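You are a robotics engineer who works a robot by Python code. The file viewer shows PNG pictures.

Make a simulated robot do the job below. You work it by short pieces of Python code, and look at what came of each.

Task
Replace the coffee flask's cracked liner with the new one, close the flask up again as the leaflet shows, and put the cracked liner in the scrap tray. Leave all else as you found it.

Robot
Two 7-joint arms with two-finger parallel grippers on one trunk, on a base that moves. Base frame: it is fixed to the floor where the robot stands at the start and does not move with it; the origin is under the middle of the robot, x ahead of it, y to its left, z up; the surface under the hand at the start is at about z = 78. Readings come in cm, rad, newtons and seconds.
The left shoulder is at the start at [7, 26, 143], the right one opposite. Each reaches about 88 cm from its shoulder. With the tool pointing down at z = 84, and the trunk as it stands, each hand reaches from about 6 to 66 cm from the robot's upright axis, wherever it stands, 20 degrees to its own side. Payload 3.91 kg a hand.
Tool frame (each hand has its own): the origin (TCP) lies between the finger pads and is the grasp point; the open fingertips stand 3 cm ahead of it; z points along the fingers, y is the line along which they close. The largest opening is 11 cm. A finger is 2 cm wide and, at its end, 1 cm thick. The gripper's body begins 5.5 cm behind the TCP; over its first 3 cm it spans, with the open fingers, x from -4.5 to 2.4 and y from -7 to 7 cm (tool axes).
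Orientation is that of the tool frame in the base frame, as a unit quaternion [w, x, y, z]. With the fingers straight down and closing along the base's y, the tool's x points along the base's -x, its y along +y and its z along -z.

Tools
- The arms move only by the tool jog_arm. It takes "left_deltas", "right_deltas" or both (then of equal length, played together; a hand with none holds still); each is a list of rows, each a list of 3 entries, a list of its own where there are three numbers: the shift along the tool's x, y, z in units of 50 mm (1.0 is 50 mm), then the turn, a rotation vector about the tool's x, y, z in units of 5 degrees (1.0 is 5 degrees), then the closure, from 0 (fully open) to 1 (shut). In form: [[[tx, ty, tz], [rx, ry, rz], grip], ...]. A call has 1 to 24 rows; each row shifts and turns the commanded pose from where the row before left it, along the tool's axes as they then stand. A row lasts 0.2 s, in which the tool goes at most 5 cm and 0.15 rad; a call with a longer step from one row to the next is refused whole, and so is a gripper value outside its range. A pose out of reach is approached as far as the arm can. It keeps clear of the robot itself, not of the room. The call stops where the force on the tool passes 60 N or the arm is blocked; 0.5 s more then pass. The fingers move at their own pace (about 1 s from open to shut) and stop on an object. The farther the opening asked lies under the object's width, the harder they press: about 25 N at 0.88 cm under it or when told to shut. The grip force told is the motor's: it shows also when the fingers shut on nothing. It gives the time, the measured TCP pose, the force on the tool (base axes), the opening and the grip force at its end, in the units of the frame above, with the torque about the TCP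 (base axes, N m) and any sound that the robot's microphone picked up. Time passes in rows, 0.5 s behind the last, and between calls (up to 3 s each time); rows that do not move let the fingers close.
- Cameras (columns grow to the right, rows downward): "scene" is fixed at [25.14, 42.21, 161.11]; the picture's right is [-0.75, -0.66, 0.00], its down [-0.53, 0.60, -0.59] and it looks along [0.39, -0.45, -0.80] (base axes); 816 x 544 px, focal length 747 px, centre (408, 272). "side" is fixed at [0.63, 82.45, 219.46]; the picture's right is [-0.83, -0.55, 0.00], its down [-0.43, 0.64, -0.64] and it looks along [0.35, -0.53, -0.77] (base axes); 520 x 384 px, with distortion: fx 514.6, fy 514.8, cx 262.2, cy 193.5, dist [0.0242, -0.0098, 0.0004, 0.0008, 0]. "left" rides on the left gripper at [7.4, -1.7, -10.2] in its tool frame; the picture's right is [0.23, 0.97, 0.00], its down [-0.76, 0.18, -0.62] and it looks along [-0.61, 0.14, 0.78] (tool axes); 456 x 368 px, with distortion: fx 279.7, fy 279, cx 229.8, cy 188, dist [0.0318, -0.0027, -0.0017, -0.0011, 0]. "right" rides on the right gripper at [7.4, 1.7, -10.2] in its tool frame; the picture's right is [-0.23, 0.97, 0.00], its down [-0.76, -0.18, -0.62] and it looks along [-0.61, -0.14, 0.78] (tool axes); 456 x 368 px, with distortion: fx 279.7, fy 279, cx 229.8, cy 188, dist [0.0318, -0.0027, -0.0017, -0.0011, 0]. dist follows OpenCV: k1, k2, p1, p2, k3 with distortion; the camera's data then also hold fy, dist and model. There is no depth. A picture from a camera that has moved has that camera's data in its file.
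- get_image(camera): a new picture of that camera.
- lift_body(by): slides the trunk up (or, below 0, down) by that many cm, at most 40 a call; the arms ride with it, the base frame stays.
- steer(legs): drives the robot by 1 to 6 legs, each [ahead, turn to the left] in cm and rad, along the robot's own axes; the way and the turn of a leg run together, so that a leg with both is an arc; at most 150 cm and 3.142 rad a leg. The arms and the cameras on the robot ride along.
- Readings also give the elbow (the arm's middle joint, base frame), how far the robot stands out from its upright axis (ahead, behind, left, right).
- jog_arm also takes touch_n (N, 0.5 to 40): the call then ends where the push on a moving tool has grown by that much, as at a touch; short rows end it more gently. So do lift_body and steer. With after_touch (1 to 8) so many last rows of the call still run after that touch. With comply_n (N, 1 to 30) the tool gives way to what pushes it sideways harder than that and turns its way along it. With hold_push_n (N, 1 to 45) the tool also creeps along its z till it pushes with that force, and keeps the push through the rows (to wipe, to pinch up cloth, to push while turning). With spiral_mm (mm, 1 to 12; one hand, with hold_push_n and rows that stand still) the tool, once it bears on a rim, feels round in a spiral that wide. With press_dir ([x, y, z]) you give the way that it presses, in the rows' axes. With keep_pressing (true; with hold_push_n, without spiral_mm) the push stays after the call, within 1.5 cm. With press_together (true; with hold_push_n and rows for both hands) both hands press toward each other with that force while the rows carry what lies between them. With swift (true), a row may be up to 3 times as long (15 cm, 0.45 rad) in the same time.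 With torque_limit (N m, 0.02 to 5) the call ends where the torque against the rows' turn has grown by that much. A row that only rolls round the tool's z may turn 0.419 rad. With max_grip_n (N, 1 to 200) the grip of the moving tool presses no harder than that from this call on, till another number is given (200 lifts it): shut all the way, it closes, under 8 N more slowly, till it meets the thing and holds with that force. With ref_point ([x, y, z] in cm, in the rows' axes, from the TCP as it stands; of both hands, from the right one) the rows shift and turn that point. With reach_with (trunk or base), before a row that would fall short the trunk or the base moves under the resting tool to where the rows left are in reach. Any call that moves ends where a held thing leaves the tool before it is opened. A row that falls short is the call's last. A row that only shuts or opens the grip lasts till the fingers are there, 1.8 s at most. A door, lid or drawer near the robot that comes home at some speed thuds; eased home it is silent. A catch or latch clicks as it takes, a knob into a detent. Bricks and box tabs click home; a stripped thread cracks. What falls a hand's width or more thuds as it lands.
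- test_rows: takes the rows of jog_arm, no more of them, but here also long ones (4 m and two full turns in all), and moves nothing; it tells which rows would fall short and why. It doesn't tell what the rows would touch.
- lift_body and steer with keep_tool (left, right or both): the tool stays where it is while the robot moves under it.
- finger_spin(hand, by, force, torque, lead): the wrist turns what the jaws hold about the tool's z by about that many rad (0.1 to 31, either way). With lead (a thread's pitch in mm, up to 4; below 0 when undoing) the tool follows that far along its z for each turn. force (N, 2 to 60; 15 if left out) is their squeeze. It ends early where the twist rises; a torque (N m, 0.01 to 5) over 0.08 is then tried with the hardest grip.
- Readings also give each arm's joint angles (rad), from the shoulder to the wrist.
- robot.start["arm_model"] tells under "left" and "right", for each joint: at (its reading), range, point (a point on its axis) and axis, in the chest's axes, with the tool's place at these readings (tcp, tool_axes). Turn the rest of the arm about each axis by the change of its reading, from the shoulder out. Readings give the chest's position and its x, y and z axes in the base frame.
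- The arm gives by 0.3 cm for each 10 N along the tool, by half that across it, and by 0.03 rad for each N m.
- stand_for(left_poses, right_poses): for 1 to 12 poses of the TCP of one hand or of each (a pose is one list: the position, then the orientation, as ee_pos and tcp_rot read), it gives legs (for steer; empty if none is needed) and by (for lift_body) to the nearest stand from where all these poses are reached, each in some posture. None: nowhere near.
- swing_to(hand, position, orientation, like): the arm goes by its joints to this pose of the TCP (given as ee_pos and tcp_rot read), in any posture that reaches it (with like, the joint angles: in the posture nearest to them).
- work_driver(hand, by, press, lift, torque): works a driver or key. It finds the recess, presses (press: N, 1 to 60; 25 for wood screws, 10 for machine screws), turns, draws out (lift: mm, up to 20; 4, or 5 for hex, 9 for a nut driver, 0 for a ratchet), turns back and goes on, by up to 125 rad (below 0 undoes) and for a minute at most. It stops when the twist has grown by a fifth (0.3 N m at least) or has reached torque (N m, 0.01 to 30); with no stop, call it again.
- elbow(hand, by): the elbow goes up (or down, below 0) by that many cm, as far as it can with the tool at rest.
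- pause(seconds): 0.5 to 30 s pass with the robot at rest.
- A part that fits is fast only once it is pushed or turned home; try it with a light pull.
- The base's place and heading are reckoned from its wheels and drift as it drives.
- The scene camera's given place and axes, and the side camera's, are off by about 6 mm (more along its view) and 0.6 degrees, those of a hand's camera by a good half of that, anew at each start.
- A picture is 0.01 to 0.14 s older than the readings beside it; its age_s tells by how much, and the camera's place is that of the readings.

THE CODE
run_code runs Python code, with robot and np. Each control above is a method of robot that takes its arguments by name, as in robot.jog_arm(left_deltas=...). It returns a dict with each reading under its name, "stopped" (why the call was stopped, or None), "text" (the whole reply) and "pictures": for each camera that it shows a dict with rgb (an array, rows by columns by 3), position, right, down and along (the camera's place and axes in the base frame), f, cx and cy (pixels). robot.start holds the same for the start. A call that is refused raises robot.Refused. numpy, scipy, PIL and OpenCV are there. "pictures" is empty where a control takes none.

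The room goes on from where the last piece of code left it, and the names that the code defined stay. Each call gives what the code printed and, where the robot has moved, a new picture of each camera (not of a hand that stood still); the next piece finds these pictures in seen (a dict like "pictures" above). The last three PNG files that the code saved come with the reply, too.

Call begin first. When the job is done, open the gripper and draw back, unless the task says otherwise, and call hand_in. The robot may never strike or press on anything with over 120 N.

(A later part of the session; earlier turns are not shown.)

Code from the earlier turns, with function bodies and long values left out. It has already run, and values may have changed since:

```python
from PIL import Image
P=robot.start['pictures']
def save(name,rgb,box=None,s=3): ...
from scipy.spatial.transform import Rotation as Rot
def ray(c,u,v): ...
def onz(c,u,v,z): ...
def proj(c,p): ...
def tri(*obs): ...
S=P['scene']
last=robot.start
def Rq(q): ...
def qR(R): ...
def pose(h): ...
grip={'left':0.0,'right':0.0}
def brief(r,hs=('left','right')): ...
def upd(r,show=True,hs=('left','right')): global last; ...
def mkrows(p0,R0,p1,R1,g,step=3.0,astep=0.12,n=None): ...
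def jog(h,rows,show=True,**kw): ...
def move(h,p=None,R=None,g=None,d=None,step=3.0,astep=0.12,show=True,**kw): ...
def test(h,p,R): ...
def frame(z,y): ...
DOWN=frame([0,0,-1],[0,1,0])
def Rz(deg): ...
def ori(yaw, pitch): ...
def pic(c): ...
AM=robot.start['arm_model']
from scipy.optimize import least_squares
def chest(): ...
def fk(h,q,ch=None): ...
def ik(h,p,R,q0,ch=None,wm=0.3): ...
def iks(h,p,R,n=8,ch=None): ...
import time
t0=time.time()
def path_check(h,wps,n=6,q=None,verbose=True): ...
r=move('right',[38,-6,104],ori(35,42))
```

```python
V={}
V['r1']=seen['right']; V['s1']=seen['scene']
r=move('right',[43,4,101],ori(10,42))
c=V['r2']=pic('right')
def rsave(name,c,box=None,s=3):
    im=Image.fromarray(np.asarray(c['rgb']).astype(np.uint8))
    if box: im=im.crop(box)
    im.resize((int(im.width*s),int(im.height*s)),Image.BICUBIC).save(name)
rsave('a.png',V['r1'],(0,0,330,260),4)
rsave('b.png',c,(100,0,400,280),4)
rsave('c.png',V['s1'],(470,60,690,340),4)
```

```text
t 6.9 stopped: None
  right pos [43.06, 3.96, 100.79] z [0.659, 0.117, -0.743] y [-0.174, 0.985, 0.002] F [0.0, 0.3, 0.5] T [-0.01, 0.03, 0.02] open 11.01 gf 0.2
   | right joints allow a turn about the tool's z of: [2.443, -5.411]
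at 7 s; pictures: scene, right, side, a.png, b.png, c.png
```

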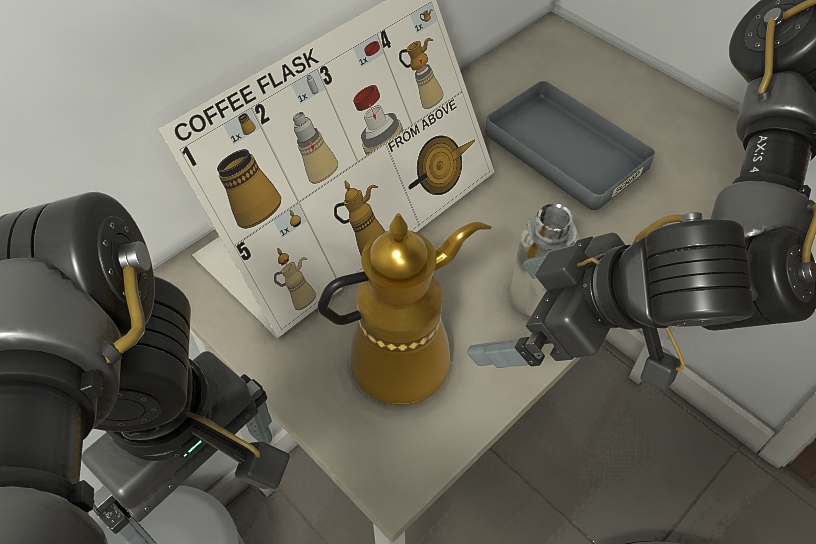

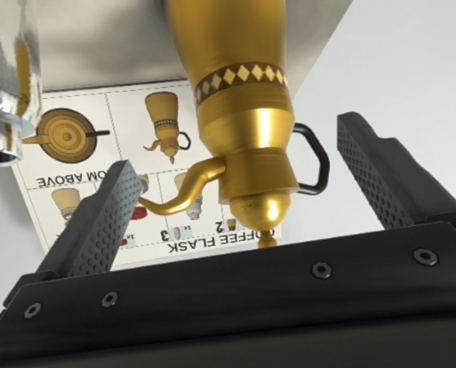

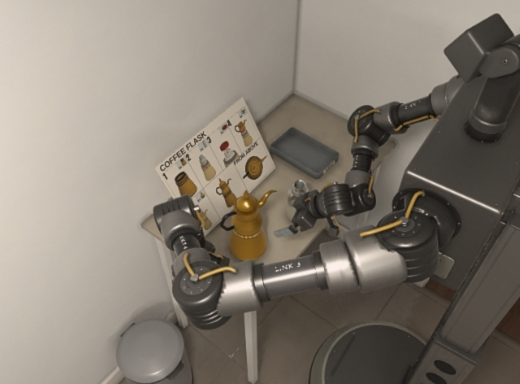

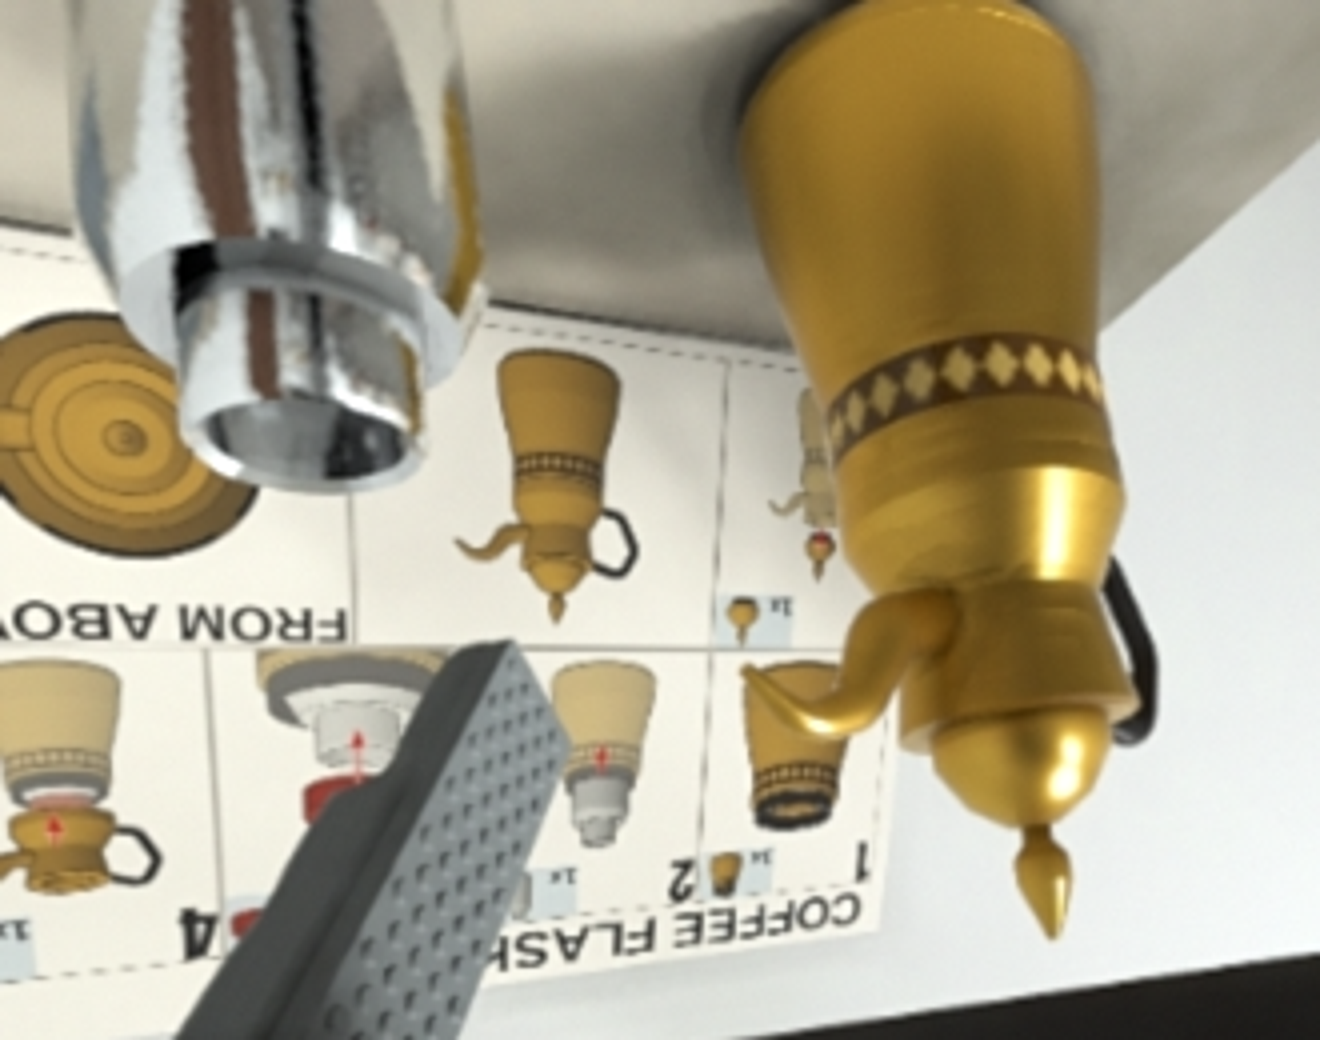

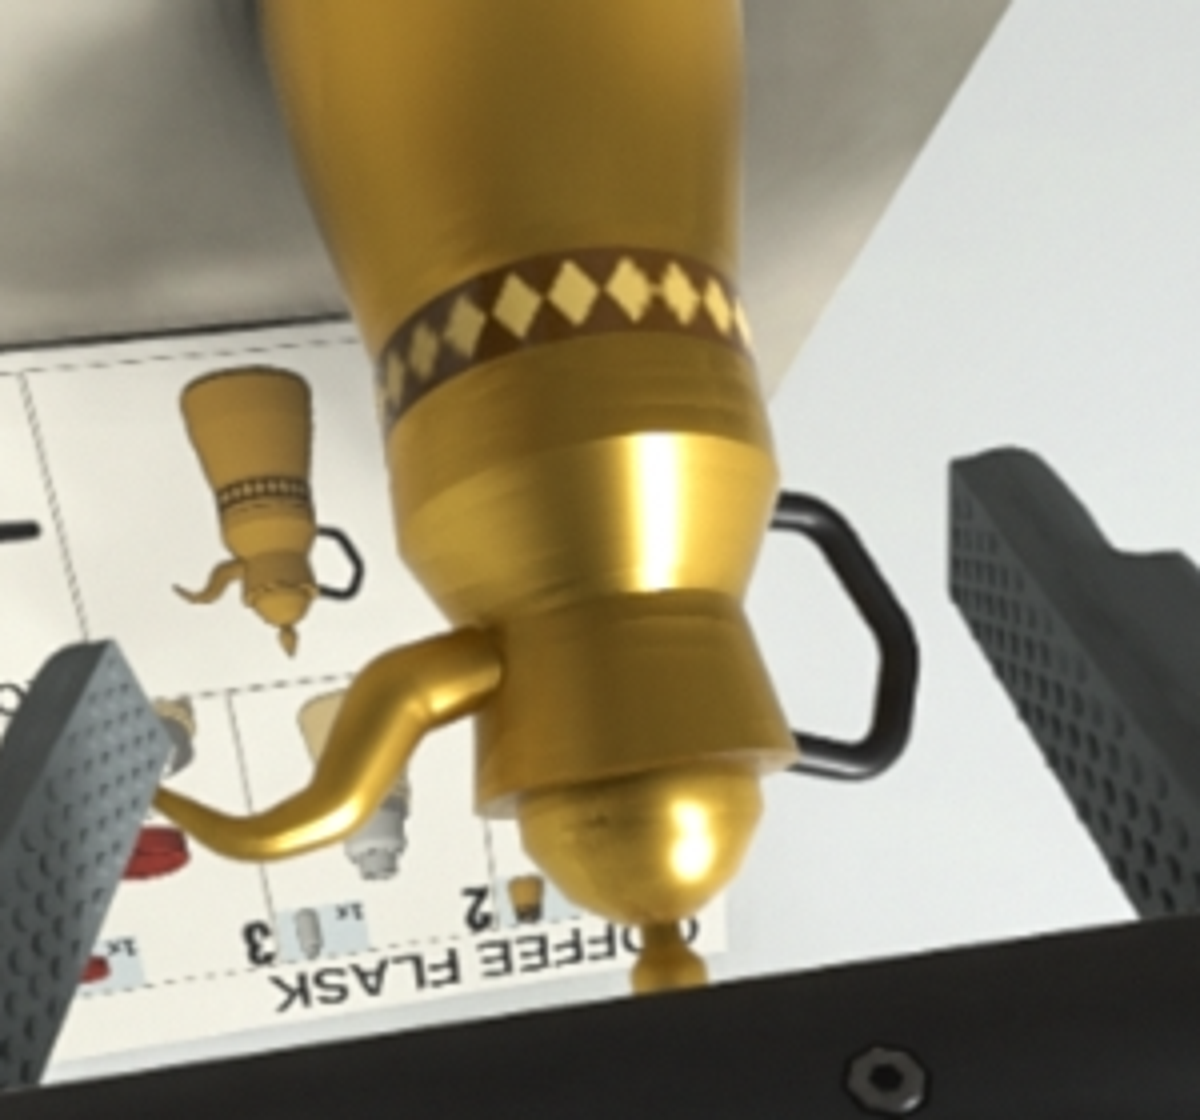

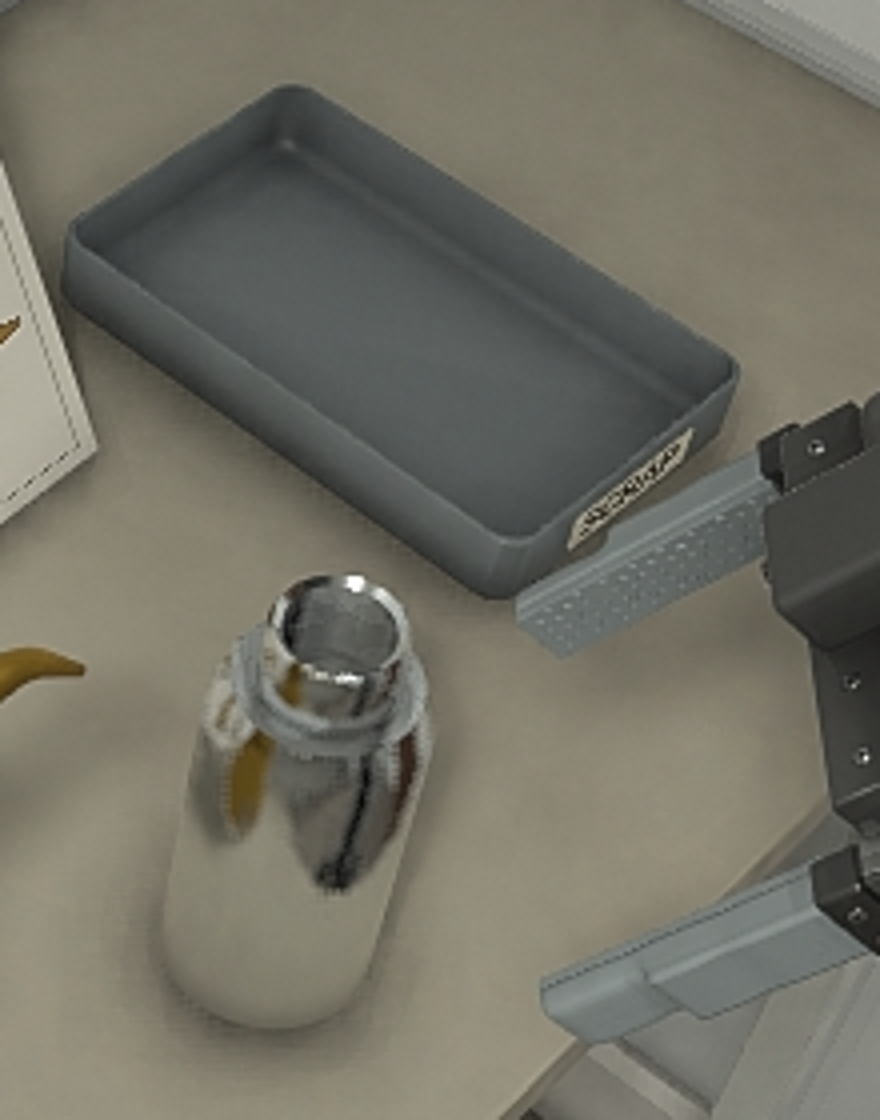

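```python
V['r0']=P['right']
print('tip',tri((V['r1'],263,234.5),(S,398.3,213)))
print('neck',tri((V['r1'],259,207),(V['r2'],267,231)))
print('liner mouth',tri((V['r0'],227.3,226.7),(V['r1'],75.7,110.7),(S,555.2,217.2)),tri((V['r0'],227.3,226.7),(V['r1'],75.7,110.7)))
print('spout tip',tri((V['r1'],186,166.5),(S,491,227.5)))
def sil(c,u,v,ax):
    o,d=ray(c,u,v);t=((np.array(ax)-o[:2])@d[:2])/(d[:2]@d[:2]);p=o+t*d
    e=p[:2]-ax
    return round(float(np.sign(d[0]*e[1]-d[1]*e[0])*np.linalg.norm(e)),2),round(float(p[2]),2)
ax=tri((V['r1'],263,234.5),(S,398.3,213))[0][:2]
c=V['r2']
for n,a,b in [('band lo',(377,360),(742,290)),('band hi',(388,430),(755,360)),('bulge',(398,548),(779,475)),('waist',(460,625),(744,603)),('rim',(477,812),(799,752)),('dome',(519,820),(763,795)),('knobneck',(645,930),(688,925)),('knob',(632,985),(708,975))]:
    print(n,sil(c,100+a[0]/4,a[1]/4,ax),sil(c,100+b[0]/4,b[1]/4,ax))
print('handle',sil(c,100+918/4,660/4,ax))
c=V['r1']
for n,a,b in [('base',(742,130),(1092,90)),('band lo',(822,405),(1097,355)),('bulge',(840,560),(1126,495)),('rim',(902,745),(1137,700)),('dome',(935,750),(1112,725)),('knobneck',(1022,832),(1052,828)),('knob',(1016,870),(1071,866))]:
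    print(n,sil(c,a[0]/4,a[1]/4,ax),sil(c,b[0]/4,b[1]/4,ax))
lm=tri((V['r0'],227.3,226.7),(V['r1'],75.7,110.7))[0]
for n,a,b in [('mouth',(180,425),(428,440)),('neckbase',(175,340),(425,360)),('ledge',(118,310),(465,345)),('shoulder',(75,205),(488,270)),('body',(68,20),(448,20))]:
    print(n,sil(c,a[0]/4,a[1]/4,lm[:2]),sil(c,b[0]/4,b[1]/4,lm[:2]))
for n,(u,v) in dict(a=(65,235),b=(290,83),c=(742,370),d=(512,548)).items():
    print('tray',n,onz(S,470+u/4,60+v/4,81))
```

```text
tip (array([ 57.03,   7.25, 106.73]), [0.11407341052030197, 0.11407341052032521])
neck (array([ 56.73,   7.05, 103.3 ]), [0.07785808689018957, 0.0778580868901952])
liner mouth (array([ 49.87, -12.04,  95.08]), [0.12643446737912234, 0.24352949889326983, 0.3598601032536117]) (array([ 49.99, -12.16,  95.17]), [0.07074133318302238, 0.07074133318302482])
spout tip (array([52.72, -2.91, 98.92]), [0.19226394439496522, 0.1922639443949598])
band lo (-4.94, 88.32) (4.3, 88.48)
band hi (-4.93, 90.21) (4.27, 90.31)
bulge (-5.1, 93.3) (4.29, 93.28)
waist (-3.89, 95.37) (2.92, 96.08)
rim (-4.16, 99.96) (3.48, 99.84)
dome (-3.21, 100.29) (2.5, 100.65)
knobneck (-0.72, 103.27) (0.27, 103.31)
knob (-1.23, 104.46) (0.52, 104.49)
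handle (6.37, 98.43)
base (-6.07, 77.61) (6.12, 79.11)
band lo (-4.72, 88.07) (4.65, 88.27)
bulge (-4.89, 93.61) (4.7, 93.23)
rim (-3.79, 100.04) (3.83, 99.9)
dome (-2.77, 100.35) (2.92, 100.52)
knobneck (-0.45, 103.39) (0.5, 103.42)
knob (-0.84, 104.55) (0.88, 104.7)
mouth (-2.01, 95.13) (2.15, 95.04)
neckbase (-2.02, 93.42) (2.23, 93.27)
ledge (-2.84, 93.05) (3.02, 92.93)
shoulder (-3.4, 91.14) (3.61, 91.23)
body (-3.37, 87.31) (3.33, 85.21)
tray a [ 74.59 -32.79  81.  ]
tray b [ 73.25 -46.12  81.  ]
tray c [ 50.81 -43.73  81.  ]
tray d [ 52.41 -30.33  81.  ]
at 7 s; pictures: none, as the robot has not moved
```

```python
FA=np.array([56.8,7.0])
def chs(deg,dx=0,dz=0):
    Rm=Rz(deg).as_matrix(); return np.array([0,0.16,142.95+dz])+Rm@np.array([dx,0,0]),Rm
q0=np.array([1.5,-0.1,-2.0,1.0,-1.2,0.2,1.6])
for deg in (0,12,20):
    ch=chs(deg);print('== heading',deg)
    for p,yaw in [([56.8,7,94],67),([56.8,7,105],67),([56.8,7,114],67),([50,-12,95],67),([50,-12,112],67),([61,-19,86],67),([45,-27,81],45),([44.5,-44,85],45),([62,-38,95],45),([62,-38,112],45)]:
        q,e,m=ik('right',np.array(p,float),ori(yaw,0),q0,ch)
        print(p,q,'e %.2f m %.2f'%(e,m),'elbow',fk('right',q,ch)[2][3])
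    for yaw,pit in [(-30,90),(-60,90),(-45,75)]:
        for flip in (0,180):
            print(yaw,pit,flip,end=' ');iks('left',[56.8,7,88],ori(yaw,pit)*Rz(flip),3,ch)
```

```text
== heading 0
[56.8, 7, 94] [ 1.3  -0.4  -2.3   0.58 -0.95  0.33  1.6 ] e 5.31 m 0.00 elbow [ 39.09  -8.97 131.77]
[56.8, 7, 105] [ 1.5  -0.37 -2.11  0.74 -1.16  0.33  1.6 ] e 0.00 m 0.03 elbow [ 41.11  -9.68 139.09]
[56.8, 7, 114] [ 1.73 -0.33 -2.11  0.96 -1.15  0.46  1.74] e 0.00 m 0.08 elbow [ 41.78 -11.24 147.03]
[50, -12, 95] [ 1.32  0.22 -1.96  1.44 -1.1  -0.18  1.62] e 0.00 m 0.37 elbow [ 43.08 -31.48 132.58]
[50, -12, 112] [ 1.77  0.24 -2.07  1.78 -1.09  0.1   1.92] e 0.00 m 0.37 elbow [ 43.92 -32.32 148.98]
[61, -19, 86] [ 1.14 -0.03 -2.29  0.41 -0.84  0.38  1.15] e 0.01 m 0.28 elbow [ 40.43 -22.36 125.33]
[45, -27, 81] [ 0.84  0.54 -1.58  1.25 -0.97 -0.45  1.36] e 0.00 m 0.50 elbow [ 32.37 -42.64 120.23]
[44.5, -44, 85] [ 0.88  0.86 -1.57  1.28 -0.93 -0.26  1.12] e 0.00 m 0.54 elbow [ 27.8  -52.56 125.73]
[62, -38, 95] [ 1.28  0.44 -1.87  0.7  -1.09  0.14  1.11] e 0.00 m 0.37 elbow [ 40.69 -39.37 131.83]
[62, -38, 112] [ 1.72  0.57 -2.13  1.17 -1.17  0.29  1.41] e 0.00 m 0.30 elbow [ 40.09 -44.19 146.18]
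-30 90 0 left [56.8  7.  88. ] [ 0.38  0.12 -1.27  0.72  0.73  0.41  0.85] margin 0.53 elbow [ 21.78  27.94 108.05]
left [56.8  7.  88. ] [ 0.26  0.11 -0.83  0.85  0.31  0.52  0.44] margin 0.51 elbow [ 18.84  27.89 106.94]
left [56.8  7.  88. ] [ 0.43  0.11 -1.48  0.63  0.89  0.32  1.04] margin 0.51 elbow [ 22.99  27.13 108.55]
-30 90 180 left [56.8  7.  88. ] [ 0.23 -0.14  0.23  0.7  -0.77  0.39  2.54] margin 0.26 elbow [ 18.5   21.5  107.09]
left [56.8  7.  88. ] [ 0.39  0.12 -1.31  0.7   0.76  0.39 -2.25] margin 0.52 elbow [ 22.04  27.81 108.15]
-60 90 0 left [56.8  7.  88. ] [ 0.54  0.16 -1.11  0.5  -0.02  0.96  0.53] margin 0.46 elbow [ 27.47  29.57 111.18]
-60 90 180 left [56.8  7.  88. ] [ 0.55  0.14 -1.31  0.43  0.32  0.97 -2.3 ] margin 0.40 elbow [ 27.41  28.37 111.04]
-45 75 0 left [56.8  7.  88. ] [ 0.39  0.32 -1.05  1.07  0.06  0.23  0.55] margin 0.72 elbow [ 22.56  35.39 109.59]
left [56.8  7.  88. ] [ 0.45  0.34 -1.2   1.06  0.18  0.22  0.67] margin 0.74 elbow [ 23.83  36.02 110.41]
-45 75 180 left [56.8  7.  88. ] [ 0.25 -0.14  0.35  0.89 -0.92 -0.17  2.6 ] margin 0.26 elbow [ 18.94  21.89 107.18]
left [56.8  7.  88. ] [ 0.61  0.35 -1.64  1.02  0.5   0.15 -2.15] margin 0.75 elbow [ 27.65  36.35 112.79]
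== heading 12
[56.8, 7, 94] [ 1.25 -0.06 -1.87  0.82 -1.15 -0.05  1.53] e 0.00 m 0.31 elbow [ 45.76 -11.25 130.31]
[56.8, 7, 105] [ 1.55 -0.   -2.03  1.2  -1.14  0.14  1.85] e 0.00 m 0.33 elbow [ 48.63 -13.2  140.87]
[56.8, 7, 114] [ 1.77  0.01 -2.07  1.35 -1.13  0.3   1.96] e 0.00 m 0.34 elbow [ 48.38 -13.88 149.  ]
[50, -12, 95] [ 1.3   0.51 -1.95  1.68 -1.09 -0.29  1.75] e 0.00 m 0.38 elbow [ 47.75 -32.55 132.67]
[50, -12, 112] [ 1.79  0.52 -2.09  2.02 -1.12  0.    2.05] e 0.00 m 0.35 elbow [ 48.6  -33.08 148.86]
[61, -19, 86] [ 1.04  0.45 -1.65  0.88 -1.03 -0.17  1.02] e 0.00 m 0.44 elbow [ 44.94 -30.77 124.93]
[45, -27, 81] [ 0.69  0.8  -1.48  1.45 -0.9  -0.5   1.44] e 0.00 m 0.57 elbow [ 35.49 -44.35 121.02]
[44.5, -44, 85] [ 0.69  1.13 -1.51  1.46 -0.77 -0.26  1.2 ] e 0.00 m 0.69 elbow [ 30.99 -53.48 128.37]
[62, -38, 95] [ 1.22  0.85 -1.77  1.09 -1.06  0.    1.26] e 0.00 m 0.41 elbow [ 42.57 -44.48 133.1 ]
[62, -38, 112] [ 1.77  0.96 -2.11  1.44 -1.21  0.16  1.48] e 0.00 m 0.25 elbow [ 41.7  -47.61 146.16]
-30 90 0 left [56.8  7.  88. ] [ 0.41 -0.12 -0.81  0.51  0.08  0.68  0.27] margin 0.28 elbow [ 19.26  24.05 109.58]
-30 90 180 left [56.8  7.  88. ] [ 0.45 -0.18 -0.34  0.34 -0.47  0.7   2.83] margin 0.18 elbow [ 21.38  23.42 110.87]
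left [56.8  7.  88. ] [ 0.45 -0.14 -1.08  0.4   0.39  0.68 -2.54] margin 0.26 elbow [ 20.17  22.93 110.21]
-60 90 0 left [56.8, 7, 88] none
-60 90 180 left [56.8, 7, 88] none
-45 75 0 left [56.8  7.  88. ] [ 0.55  0.09 -1.2   0.79 -0.02  0.35  0.55] margin 0.49 elbow [ 21.55  31.83 111.13]
-45 75 180 left [56.8  7.  88. ] [ 0.45 -0.18  0.09  0.5  -0.84 -0.03  2.52] margin 0.22 elbow [ 21.2   24.71 110.64]
left [56.8  7.  88. ] [ 0.67  0.09 -1.68  0.75  0.37  0.3  -2.15] margin 0.49 elbow [ 24.07  32.32 112.95]
== heading 20
[56.8, 7, 94] [ 1.28  0.17 -1.89  1.12 -1.11 -0.1   1.72] e 0.00 m 0.35 elbow [ 50.42 -12.88 131.19]
[56.8, 7, 105] [ 1.57  0.21 -2.03  1.42 -1.12  0.07  1.97] e 0.00 m 0.35 elbow [ 52.56 -13.9  141.62]
[56.8, 7, 114] [ 1.79  0.22 -2.08  1.55 -1.12  0.22  2.08] e 0.00 m 0.35 elbow [ 52.09 -14.52 149.75]
[50, -12, 95] [ 1.26  0.7  -1.91  1.81 -1.09 -0.36  1.81] e 0.00 m 0.38 elbow [ 50.29 -32.85 132.47]
[50, -12, 112] [ 1.8   0.72 -2.11  2.16 -1.15 -0.06  2.13] e 0.00 m 0.31 elbow [ 51.3  -33.26 148.37]
[61, -19, 86] [ 0.99  0.68 -1.62  1.11 -0.99 -0.22  1.13] e 0.00 m 0.47 elbow [ 47.38 -32.97 125.59]
[45, -27, 81] [ 0.58  0.95 -1.45  1.56 -0.79 -0.5   1.5 ] e 0.01 m 0.67 elbow [ 38.25 -44.47 122.6 ]
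[44.5, -44, 85] [ 0.36  1.27 -1.28  1.53 -0.66 -0.25  1.22] e 0.00 m 0.81 elbow [ 33.   -53.03 130.06]
[62, -38, 95] [ 1.12  1.09 -1.66  1.25 -1.03 -0.05  1.3 ] e 0.00 m 0.43 elbow [ 43.51 -45.8  133.75]
[62, -38, 112] [ 1.8   1.21 -2.08  1.56 -1.28  0.08  1.48] e 0.00 m 0.19 elbow [ 42.13 -48.87 145.1 ]
-30 90 0 left [56.8, 7, 88] none
-30 90 180 left [56.8, 7, 88] none
-60 90 0 left [56.8, 7, 88] none
-60 90 180 left [56.8, 7, 88] none
-45 75 0 left [56.8  7.  88. ] [ 0.64 -0.13 -1.33  0.46 -0.03  0.52  0.58] margin 0.27 elbow [ 21.73  27.22 113.59]
-45 75 180 left [56.8  7.  88. ] [ 0.66 -0.14 -1.58  0.43  0.2   0.51 -2.28] margin 0.26 elbow [ 21.97  26.96 113.79]
at 7 s; pictures: none, as the robot has not moved
```

```python
r=move('right',[36,0,106],ori(10,42))
r=move('right',[36,-22,112],ori(20,42))
print(last['right_joint angles'],last['right_elbow'])
q,e,m=ik('right',np.array([42,-26,112.]),ori(30,0),np.array([1.7,0.6,-2.0,1.9,-1.1,0,2.0]))
print(q,e,m,fk('right',q)[2])
qa=np.array(last['right_joint angles'])
for t in np.linspace(0,1,9):
    p,R,pts=fk('right',qa+(q-qa)*t);print(p,R.as_matrix()[:,2],pts[3],pts[4])
qup=q
```

```text
t 8.1 stopped: None
  right pos [36.41, 0.04, 106.17] z [0.662, 0.12, -0.74] y [-0.176, 0.984, 0.002] F [0.0, 0.1, -1.0] T [0.04, 0.01, 0.0] open 11.01 gf 0.1
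   | right joints allow a turn about the tool's z of: [1.571, -1.222]
t 10.1 stopped: None
  right pos [35.95, -11.84, 109.04] z [0.643, 0.178, -0.745] y [-0.262, 0.965, 0.004] F [-0.3, -0.2, -0.6] T [0.03, 0.0, -0.02] open 11.01 gf 0.1
   | right hand out of reach, approached as far as the arm can: row 5 (row 5: joint 4 at its end (1 is at the shoulder); short by 2.1 cm and 0.017 rad)
   | right joints allow a turn about the tool's z of: [1.92, -4.712]
[0.752, 0.625, -1.625, 2.512, 0.005, -1.707, 1.412] [29.01, -45.65, 118.9]
[ 1.8   0.65 -2.11  2.19 -1.14 -0.07  2.52] 0.0015207655726273144 0.3213944565234712 [[  6.93 -18.84 142.9 ]
 [  6.94 -26.08 142.9 ]
 [ 15.75 -32.94 144.96]
 [ 38.21 -46.84 148.59]
 [ 42.56 -26.05 138.73]
 [ 42.   -25.99 131.  ]
 [ 41.99 -26.   125.5 ]]
[ 35.88 -11.96 109.05] [ 0.64  0.18 -0.74] [ 29.02 -45.71 119.05] [ 25.45 -22.7  121.58]
[ 37.83  -9.21 109.97] [ 0.66  0.33 -0.68] [ 31.78 -45.82 122.04] [ 27.97 -22.72 122.68]
[ 38.84  -7.43 110.2 ] [ 0.61  0.45 -0.65] [ 34.13 -45.94 125.35] [ 30.45 -22.85 124.05]
[ 39.36  -6.99 109.76] [ 0.52  0.52 -0.68] [ 36.04 -46.07 128.92] [ 32.87 -23.09 125.72]
[ 39.76  -8.15 108.96] [ 0.41  0.52 -0.74] [ 37.47 -46.21 132.7 ] [ 35.18 -23.44 127.7 ]
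[ 40.3  -10.94 108.28] [ 0.3   0.46 -0.83] [ 38.42 -46.35 136.62] [ 37.35 -23.92 130.  ]
[ 41.   -15.14 108.29] [ 0.2   0.34 -0.92] [ 38.86 -46.51 140.62] [ 39.34 -24.51 132.6 ]
[ 41.67 -20.35 109.44] [ 0.1   0.18 -0.98] [ 38.79 -46.67 144.63] [ 41.09 -25.22 135.52]
[ 42. -26. 112.] [-0.  0. -1.] [ 38.21 -46.84 148.59] [ 42.56 -26.05 138.73]
at 10 s; pictures: scene, right, side
```

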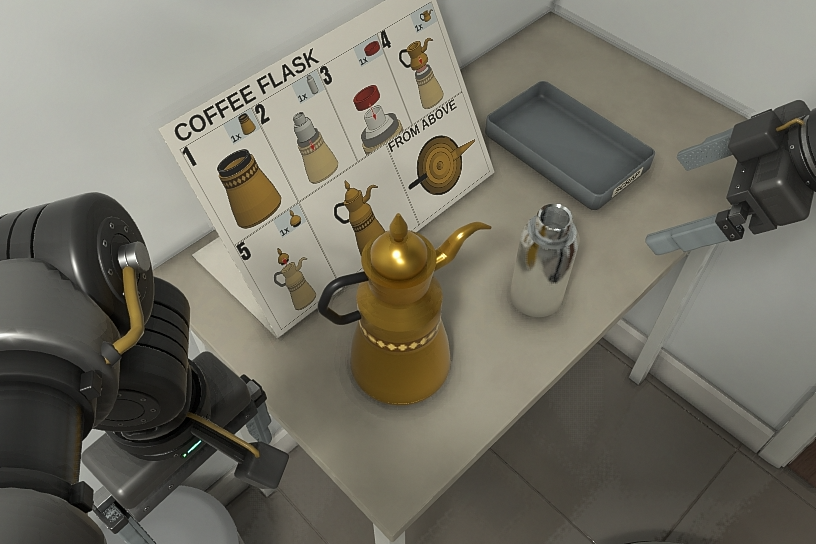

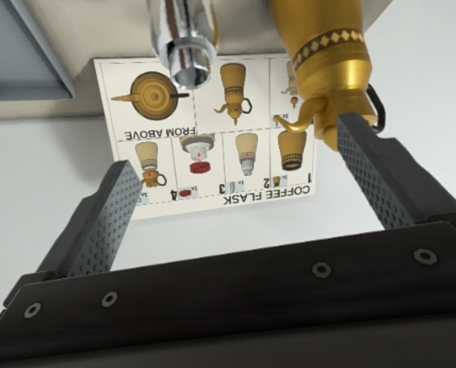

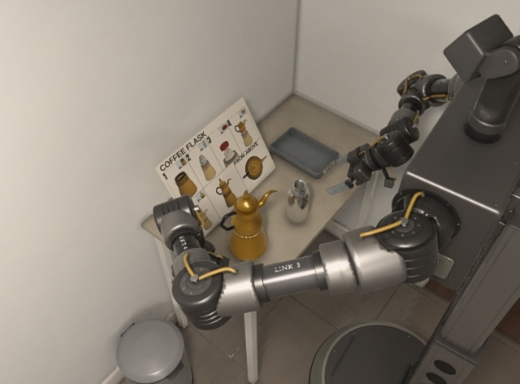

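```python
r=upd(robot.swing_to(hand='right',position=[42,-26,112],orientation=qR(ori(30,0)),like=[float(x) for x in qup]))
print(last['right_joint angles'],last['right_elbow'])
ch=chs(8,5)
for p,yaw in [([56.8,7,93],67),([56.8,7,114],67),([50,-12,112],67),([45,-27,81],45),([44.5,-44,85],45),([44.5,-44,110],45),([62,-38,112],45)]:
    q,e,m=ik('right',np.array(p,float),ori(yaw,0),q0,ch)
    print(p,q,'e %.2f m %.2f'%(e,m),'elbow',fk('right',q,ch)[2][3])
for yaw,pit in [(-20,90),(-35,90),(-50,90),(-35,80)]:
    for flip in (0,180):
        print(yaw,pit,flip,end=' ');iks('left',[56.8,7,88],ori(yaw,pit)*Rz(flip),3,ch)
```

```text
t 12.7 stopped: None
  left pos [52.28, 35.69, 103.4] z [0.0, 0.0, -1.0] y [0.0, 1.0, 0.0] F [-0.6, 0.0, 0.2] T [0.01, 0.02, -0.03] open 10.99 gf 0.1
  right pos [41.96, -26.04, 112.07] z [-0.001, 0.002, -1.0] y [-0.499, 0.867, 0.002] F [-0.7, -0.5, 0.0] T [0.02, 0.01, -0.01] open 11.01 gf 0.1
[1.768, 0.667, -2.059, 2.192, -1.182, -0.079, 2.52] [38.1, -47.14, 147.55]
[56.8, 7, 93] [ 1.22 -0.09 -1.87  0.98 -1.16 -0.14  1.63] e 0.00 m 0.31 elbow [ 49.15 -12.84 129.35]
[56.8, 7, 114] [ 1.78 -0.04 -2.03  1.49 -1.12  0.25  2.08] e 0.00 m 0.35 elbow [ 51.67 -14.54 149.61]
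[50, -12, 112] [ 1.79  0.44 -2.09  2.14 -1.11 -0.05  2.17] e 0.00 m 0.36 elbow [ 51.88 -32.78 149.28]
[45, -27, 81] [ 0.67  0.79 -1.52  1.55 -0.89 -0.57  1.46] e 0.00 m 0.57 elbow [ 36.93 -45.75 120.44]
[44.5, -44, 85] [ 0.61  1.13 -1.43  1.55 -0.79 -0.34  1.17] e 0.00 m 0.67 elbow [ 31.13 -55.01 127.69]
[44.5, -44, 110] [ 1.57  1.45 -1.83  2.15 -1.35 -0.14  1.61] e 0.00 m 0.12 elbow [ 28.16 -59.74 142.14]
[62, -38, 112] [ 1.79  0.96 -2.11  1.61 -1.21  0.11  1.56] e 0.00 m 0.26 elbow [ 43.12 -49.76 146.54]
-20 90 0 left [56.8  7.  88. ] [ 0.23 -0.01 -1.04  0.83  0.59  0.43  0.49] margin 0.39 elbow [ 18.62  25.91 106.48]
-20 90 180 left [56.8  7.  88. ] [ 0.1  -0.28  0.13  0.81 -0.63  0.41  2.51] margin 0.12 elbow [ 16.28  18.49 106.98]
left [56.8  7.  88. ] [ 0.33 -0.01 -1.41  0.69  0.89  0.27 -2.31] margin 0.39 elbow [ 21.44  25.81 107.41]
-35 90 0 left [56.8  7.  88. ] [ 0.3   0.1  -1.08  0.86  0.34  0.53  0.5 ] margin 0.50 elbow [ 20.6   30.33 107.17]
-35 90 180 left [56.8  7.  88. ] [ 0.21 -0.15  0.03  0.7  -0.81  0.38  2.57] margin 0.25 elbow [ 19.67  23.6  106.97]
left [56.8  7.  88. ] [ 0.41  0.09 -1.48  0.74  0.73  0.42 -2.26] margin 0.49 elbow [ 23.35  30.11 108.23]
-50 90 0 left [56.8  7.  88. ] [ 0.41  0.14 -1.09  0.77  0.04  0.71  0.45] margin 0.54 elbow [ 24.01  32.25 108.74]
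-50 90 180 left [56.8  7.  88. ] [ 0.43 -0.02 -0.36  0.43 -0.87  0.62  2.7 ] margin 0.30 elbow [ 26.69  28.3  109.78]
left [56.8  7.  88. ] [ 0.48  0.13 -1.47  0.68  0.51  0.67 -2.27] margin 0.53 elbow [ 25.67  31.74 109.49]
-35 80 0 left [56.8  7.  88. ] [ 0.32  0.19 -1.16  1.07  0.29  0.22  0.51] margin 0.59 elbow [ 20.66  33.68 107.61]
-35 80 180 left [56.8  7.  88. ] [ 0.11 -0.2   0.08  0.98 -0.72  0.04  2.65] margin 0.20 elbow [ 16.2   21.25 106.38]
left [56.8  7.  88. ] [ 0.51  0.21 -1.67  1.    0.66  0.08 -2.25] margin 0.61 elbow [ 25.55  34.79 109.95]
at 13 s; pictures: scene, right, side
```

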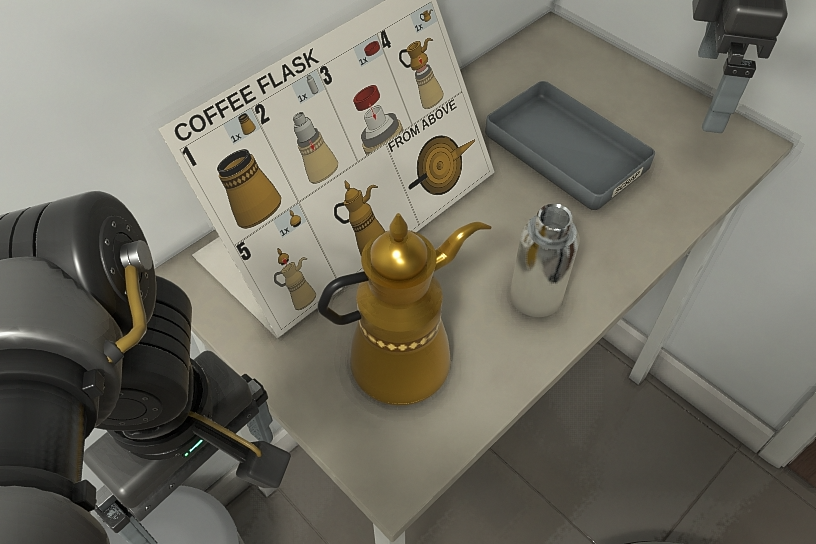

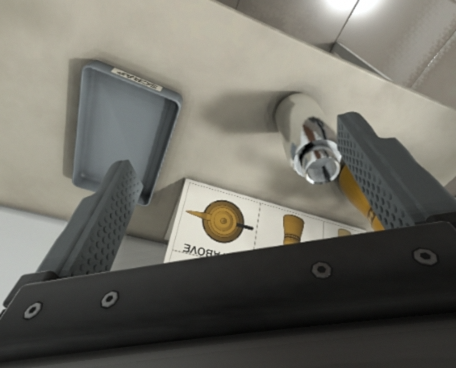

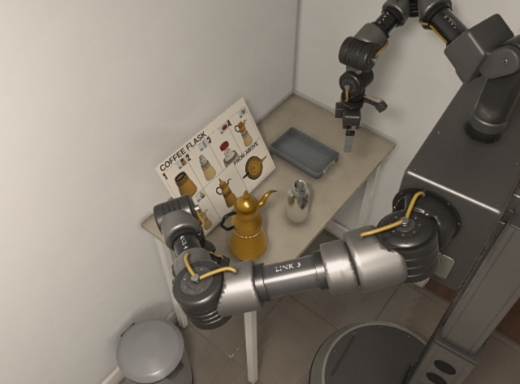

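```python
print('table corner',onz(S,795,143,78),onz(S,553,12,78))
RL=lambda yaw,pit=90: ori(yaw,pit)*Rz(180)
q,e,m=ik('left',np.array([52,36,103.]),RL(-20,70),np.array([0.6,0.6,-1.3,1.6,0.3,0,-2.2]))
print(q,e,m)
qa=np.array(last['left_joint angles'])
for t in np.linspace(0,1,9):
    p,R,pts=fk('left',qa+(q-qa)*t);print(p,R.as_matrix()[:,2],pts[3],pts[4])
qL=q
```

```text
table corner [ 36.25 -63.39  78.  ] [ 84.92 -66.82  78.  ]
[ 0.39  1.12 -1.26  1.84  0.46 -0.24 -2.14] 0.00027985699538730463 0.6709893750484548
[ 52.24  35.72 103.37] [-0.  0. -1.] [ 34.65  50.45 134.  ] [ 53.37  36.98 129.94]
[ 52.5   32.78 100.16] [ 0.09 -0.16 -0.98] [ 32.61  51.65 131.61] [ 51.05  38.28 126.16]
[52.76 30.45 98.12] [ 0.2  -0.29 -0.94] [ 30.34  52.81 129.57] [ 48.4   39.54 122.75]
[53.05 28.94 97.14] [ 0.32 -0.39 -0.86] [ 27.9   53.93 127.9 ] [ 45.47  40.77 119.75]
[53.3  28.39 97.06] [ 0.44 -0.45 -0.77] [ 25.35  54.99 126.63] [ 42.33  41.94 117.16]
[53.44 28.86 97.73] [ 0.57 -0.48 -0.67] [ 22.75  56.   125.76] [ 39.04  43.07 115.01]
[53.36 30.35 99.02] [ 0.69 -0.46 -0.56] [ 20.15  56.97 125.28] [ 35.64  44.14 113.29]
[ 52.91  32.78 100.81] [ 0.79 -0.41 -0.45] [ 17.62  57.87 125.19] [ 32.21  45.16 112.  ]
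[ 52.  36. 103.] [ 0.88 -0.32 -0.34] [ 15.21  58.72 125.46] [ 28.79  46.11 111.14]
at 13 s; pictures: none, as the robot has not moved
```

```python
r=move('left',[49,43,105])
q,e,m=ik('left',np.array([49,40,103.]),RL(-20,70),qL)
r=upd(robot.swing_to(hand='left',position=[49,40,103],orientation=qR(RL(-20,70)),like=[float(x) for x in q]))
print(last['left_joint angles'],last['left_elbow'])
r=upd(robot.steer(legs=[[0,0.14],[5,0]]))
print(r['robot x, y, heading'],r['chest position'],r['chest axes'])
```

```text
t 13.8 stopped: None
  left pos [48.8, 43.13, 104.97] z [0.002, 0.0, -1.0] y [0.0, 1.0, 0.0] F [-0.2, -0.4, 0.1] T [-0.01, 0.0, 0.03] open 10.99 gf 0.1
   | left joints allow a turn about the tool's z of: [5.411, -0.698]
t 18.8 stopped: None
  left pos [48.95, 40.04, 103.05] z [0.883, -0.322, -0.343] y [-0.344, -0.939, -0.003] F [0.1, 0.7, 0.3] T [0.01, -0.02, -0.01] open 10.99 gf 0.1
  right pos [41.99, -26.03, 112.07] z [0.0, 0.0, -1.0] y [-0.5, 0.866, 0.0] F [0.1, 0.3, 0.1] T [-0.03, -0.02, -0.02] open 11.01 gf 0.1
[0.283, 1.216, -1.21, 1.862, 0.499, -0.155, -2.117] [12.71, 60.56, 127.78]
t 21.0 stopped: None
  left pos [48.32, 47.17, 102.9] z [0.917, -0.197, -0.346] y [-0.21, -0.978, -0.001] F [-0.2, 0.4, 0.7] T [0.03, -0.02, -0.05] open 10.99 gf 0.1
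  right pos [50.3, -19.2, 111.95] z [-0.002, -0.001, -1.0] y [-0.613, 0.79, 0.001] F [-0.2, 0.4, 0.1] T [0.01, 0.0, 0.0] open 11.01 gf 0.0
[4.99, 0.41, 0.138] [5.28, 0.82, 142.44] [[0.9907, 0.1362, -0.0011], [-0.1362, 0.9907, -0.0006], [0.001, 0.0008, 1.0]]
at 21 s; pictures: scene, right, left, side
```

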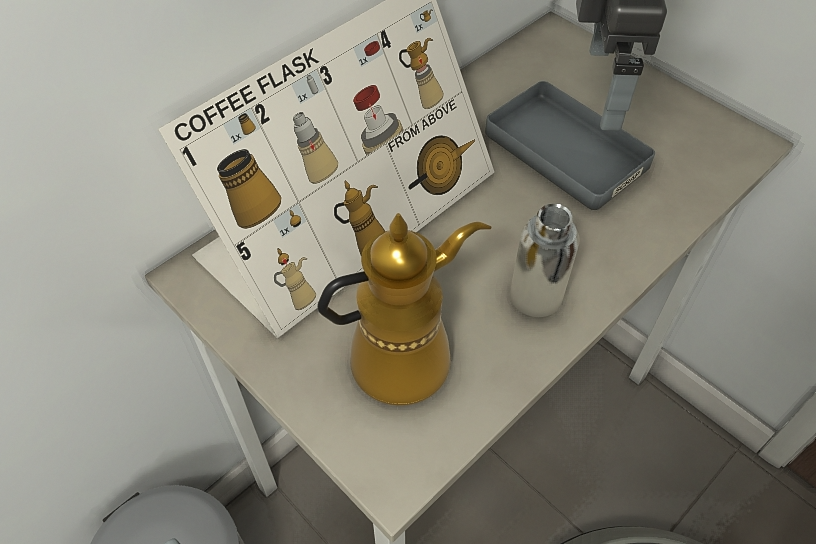

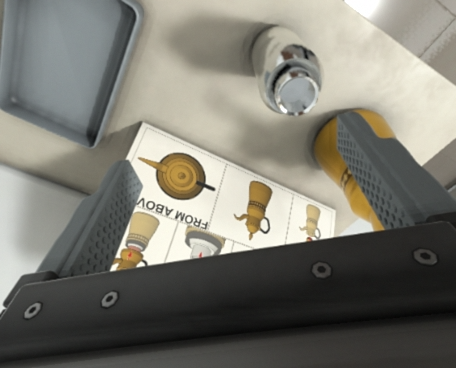

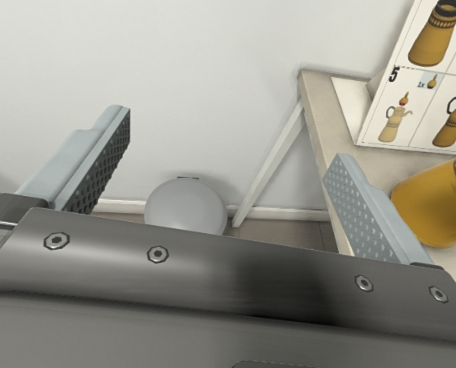

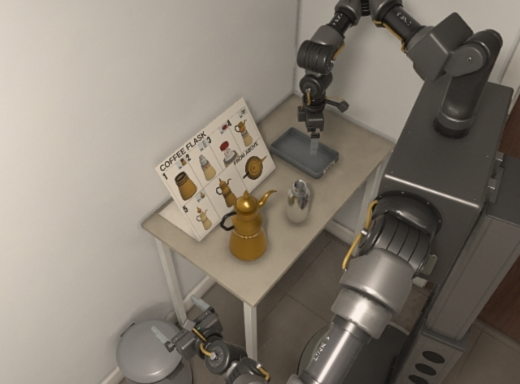

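```python
hd=lambda yaw: np.array([np.cos(np.radians(yaw)),np.sin(np.radians(yaw)),0.])
A3=lambda z,a=None: np.r_[FA if a is None else a,z]
r=move('left',A3(104)-16*hd(-50),RL(-50,90))
V['l1']=pic('left')
r=move('right',A3(113)-7*hd(67),ori(67,0))
V['r3']=pic('right')
print(last['right_joint angles'],last['left_joint angles'])
rsave('a.png',V['l1'],(80,0,380,260),4)
rsave('b.png',V['r3'],(80,0,380,260),4)
```

```text
t 23.4 stopped: None
  left pos [46.38, 18.79, 104.2] z [0.643, -0.766, 0.004] y [-0.766, -0.643, 0.001] F [1.2, 0.1, 0.3] T [-0.02, -0.02, -0.02] open 10.99 gf 0.1
   | left joints allow a turn about the tool's z of: [0.524, -5.76]
t 25.4 stopped: None
  right pos [54.09, 0.44, 113.15] z [0.0, 0.0, -1.0] y [-0.92, 0.391, 0.0] F [-0.2, 0.7, 0.1] T [-0.01, 0.01, 0.02] open 11.01 gf 0.1
   | right joints allow a turn about the tool's z of: [0.873, -5.236]
[1.761, 0.14, -1.967, 1.763, -1.176, 0.117, 2.147] [0.384, 0.831, -1.34, 1.848, 0.337, 0.253, -2.473]
at 25 s; pictures: scene, right, left, side, a.png, b.png
```

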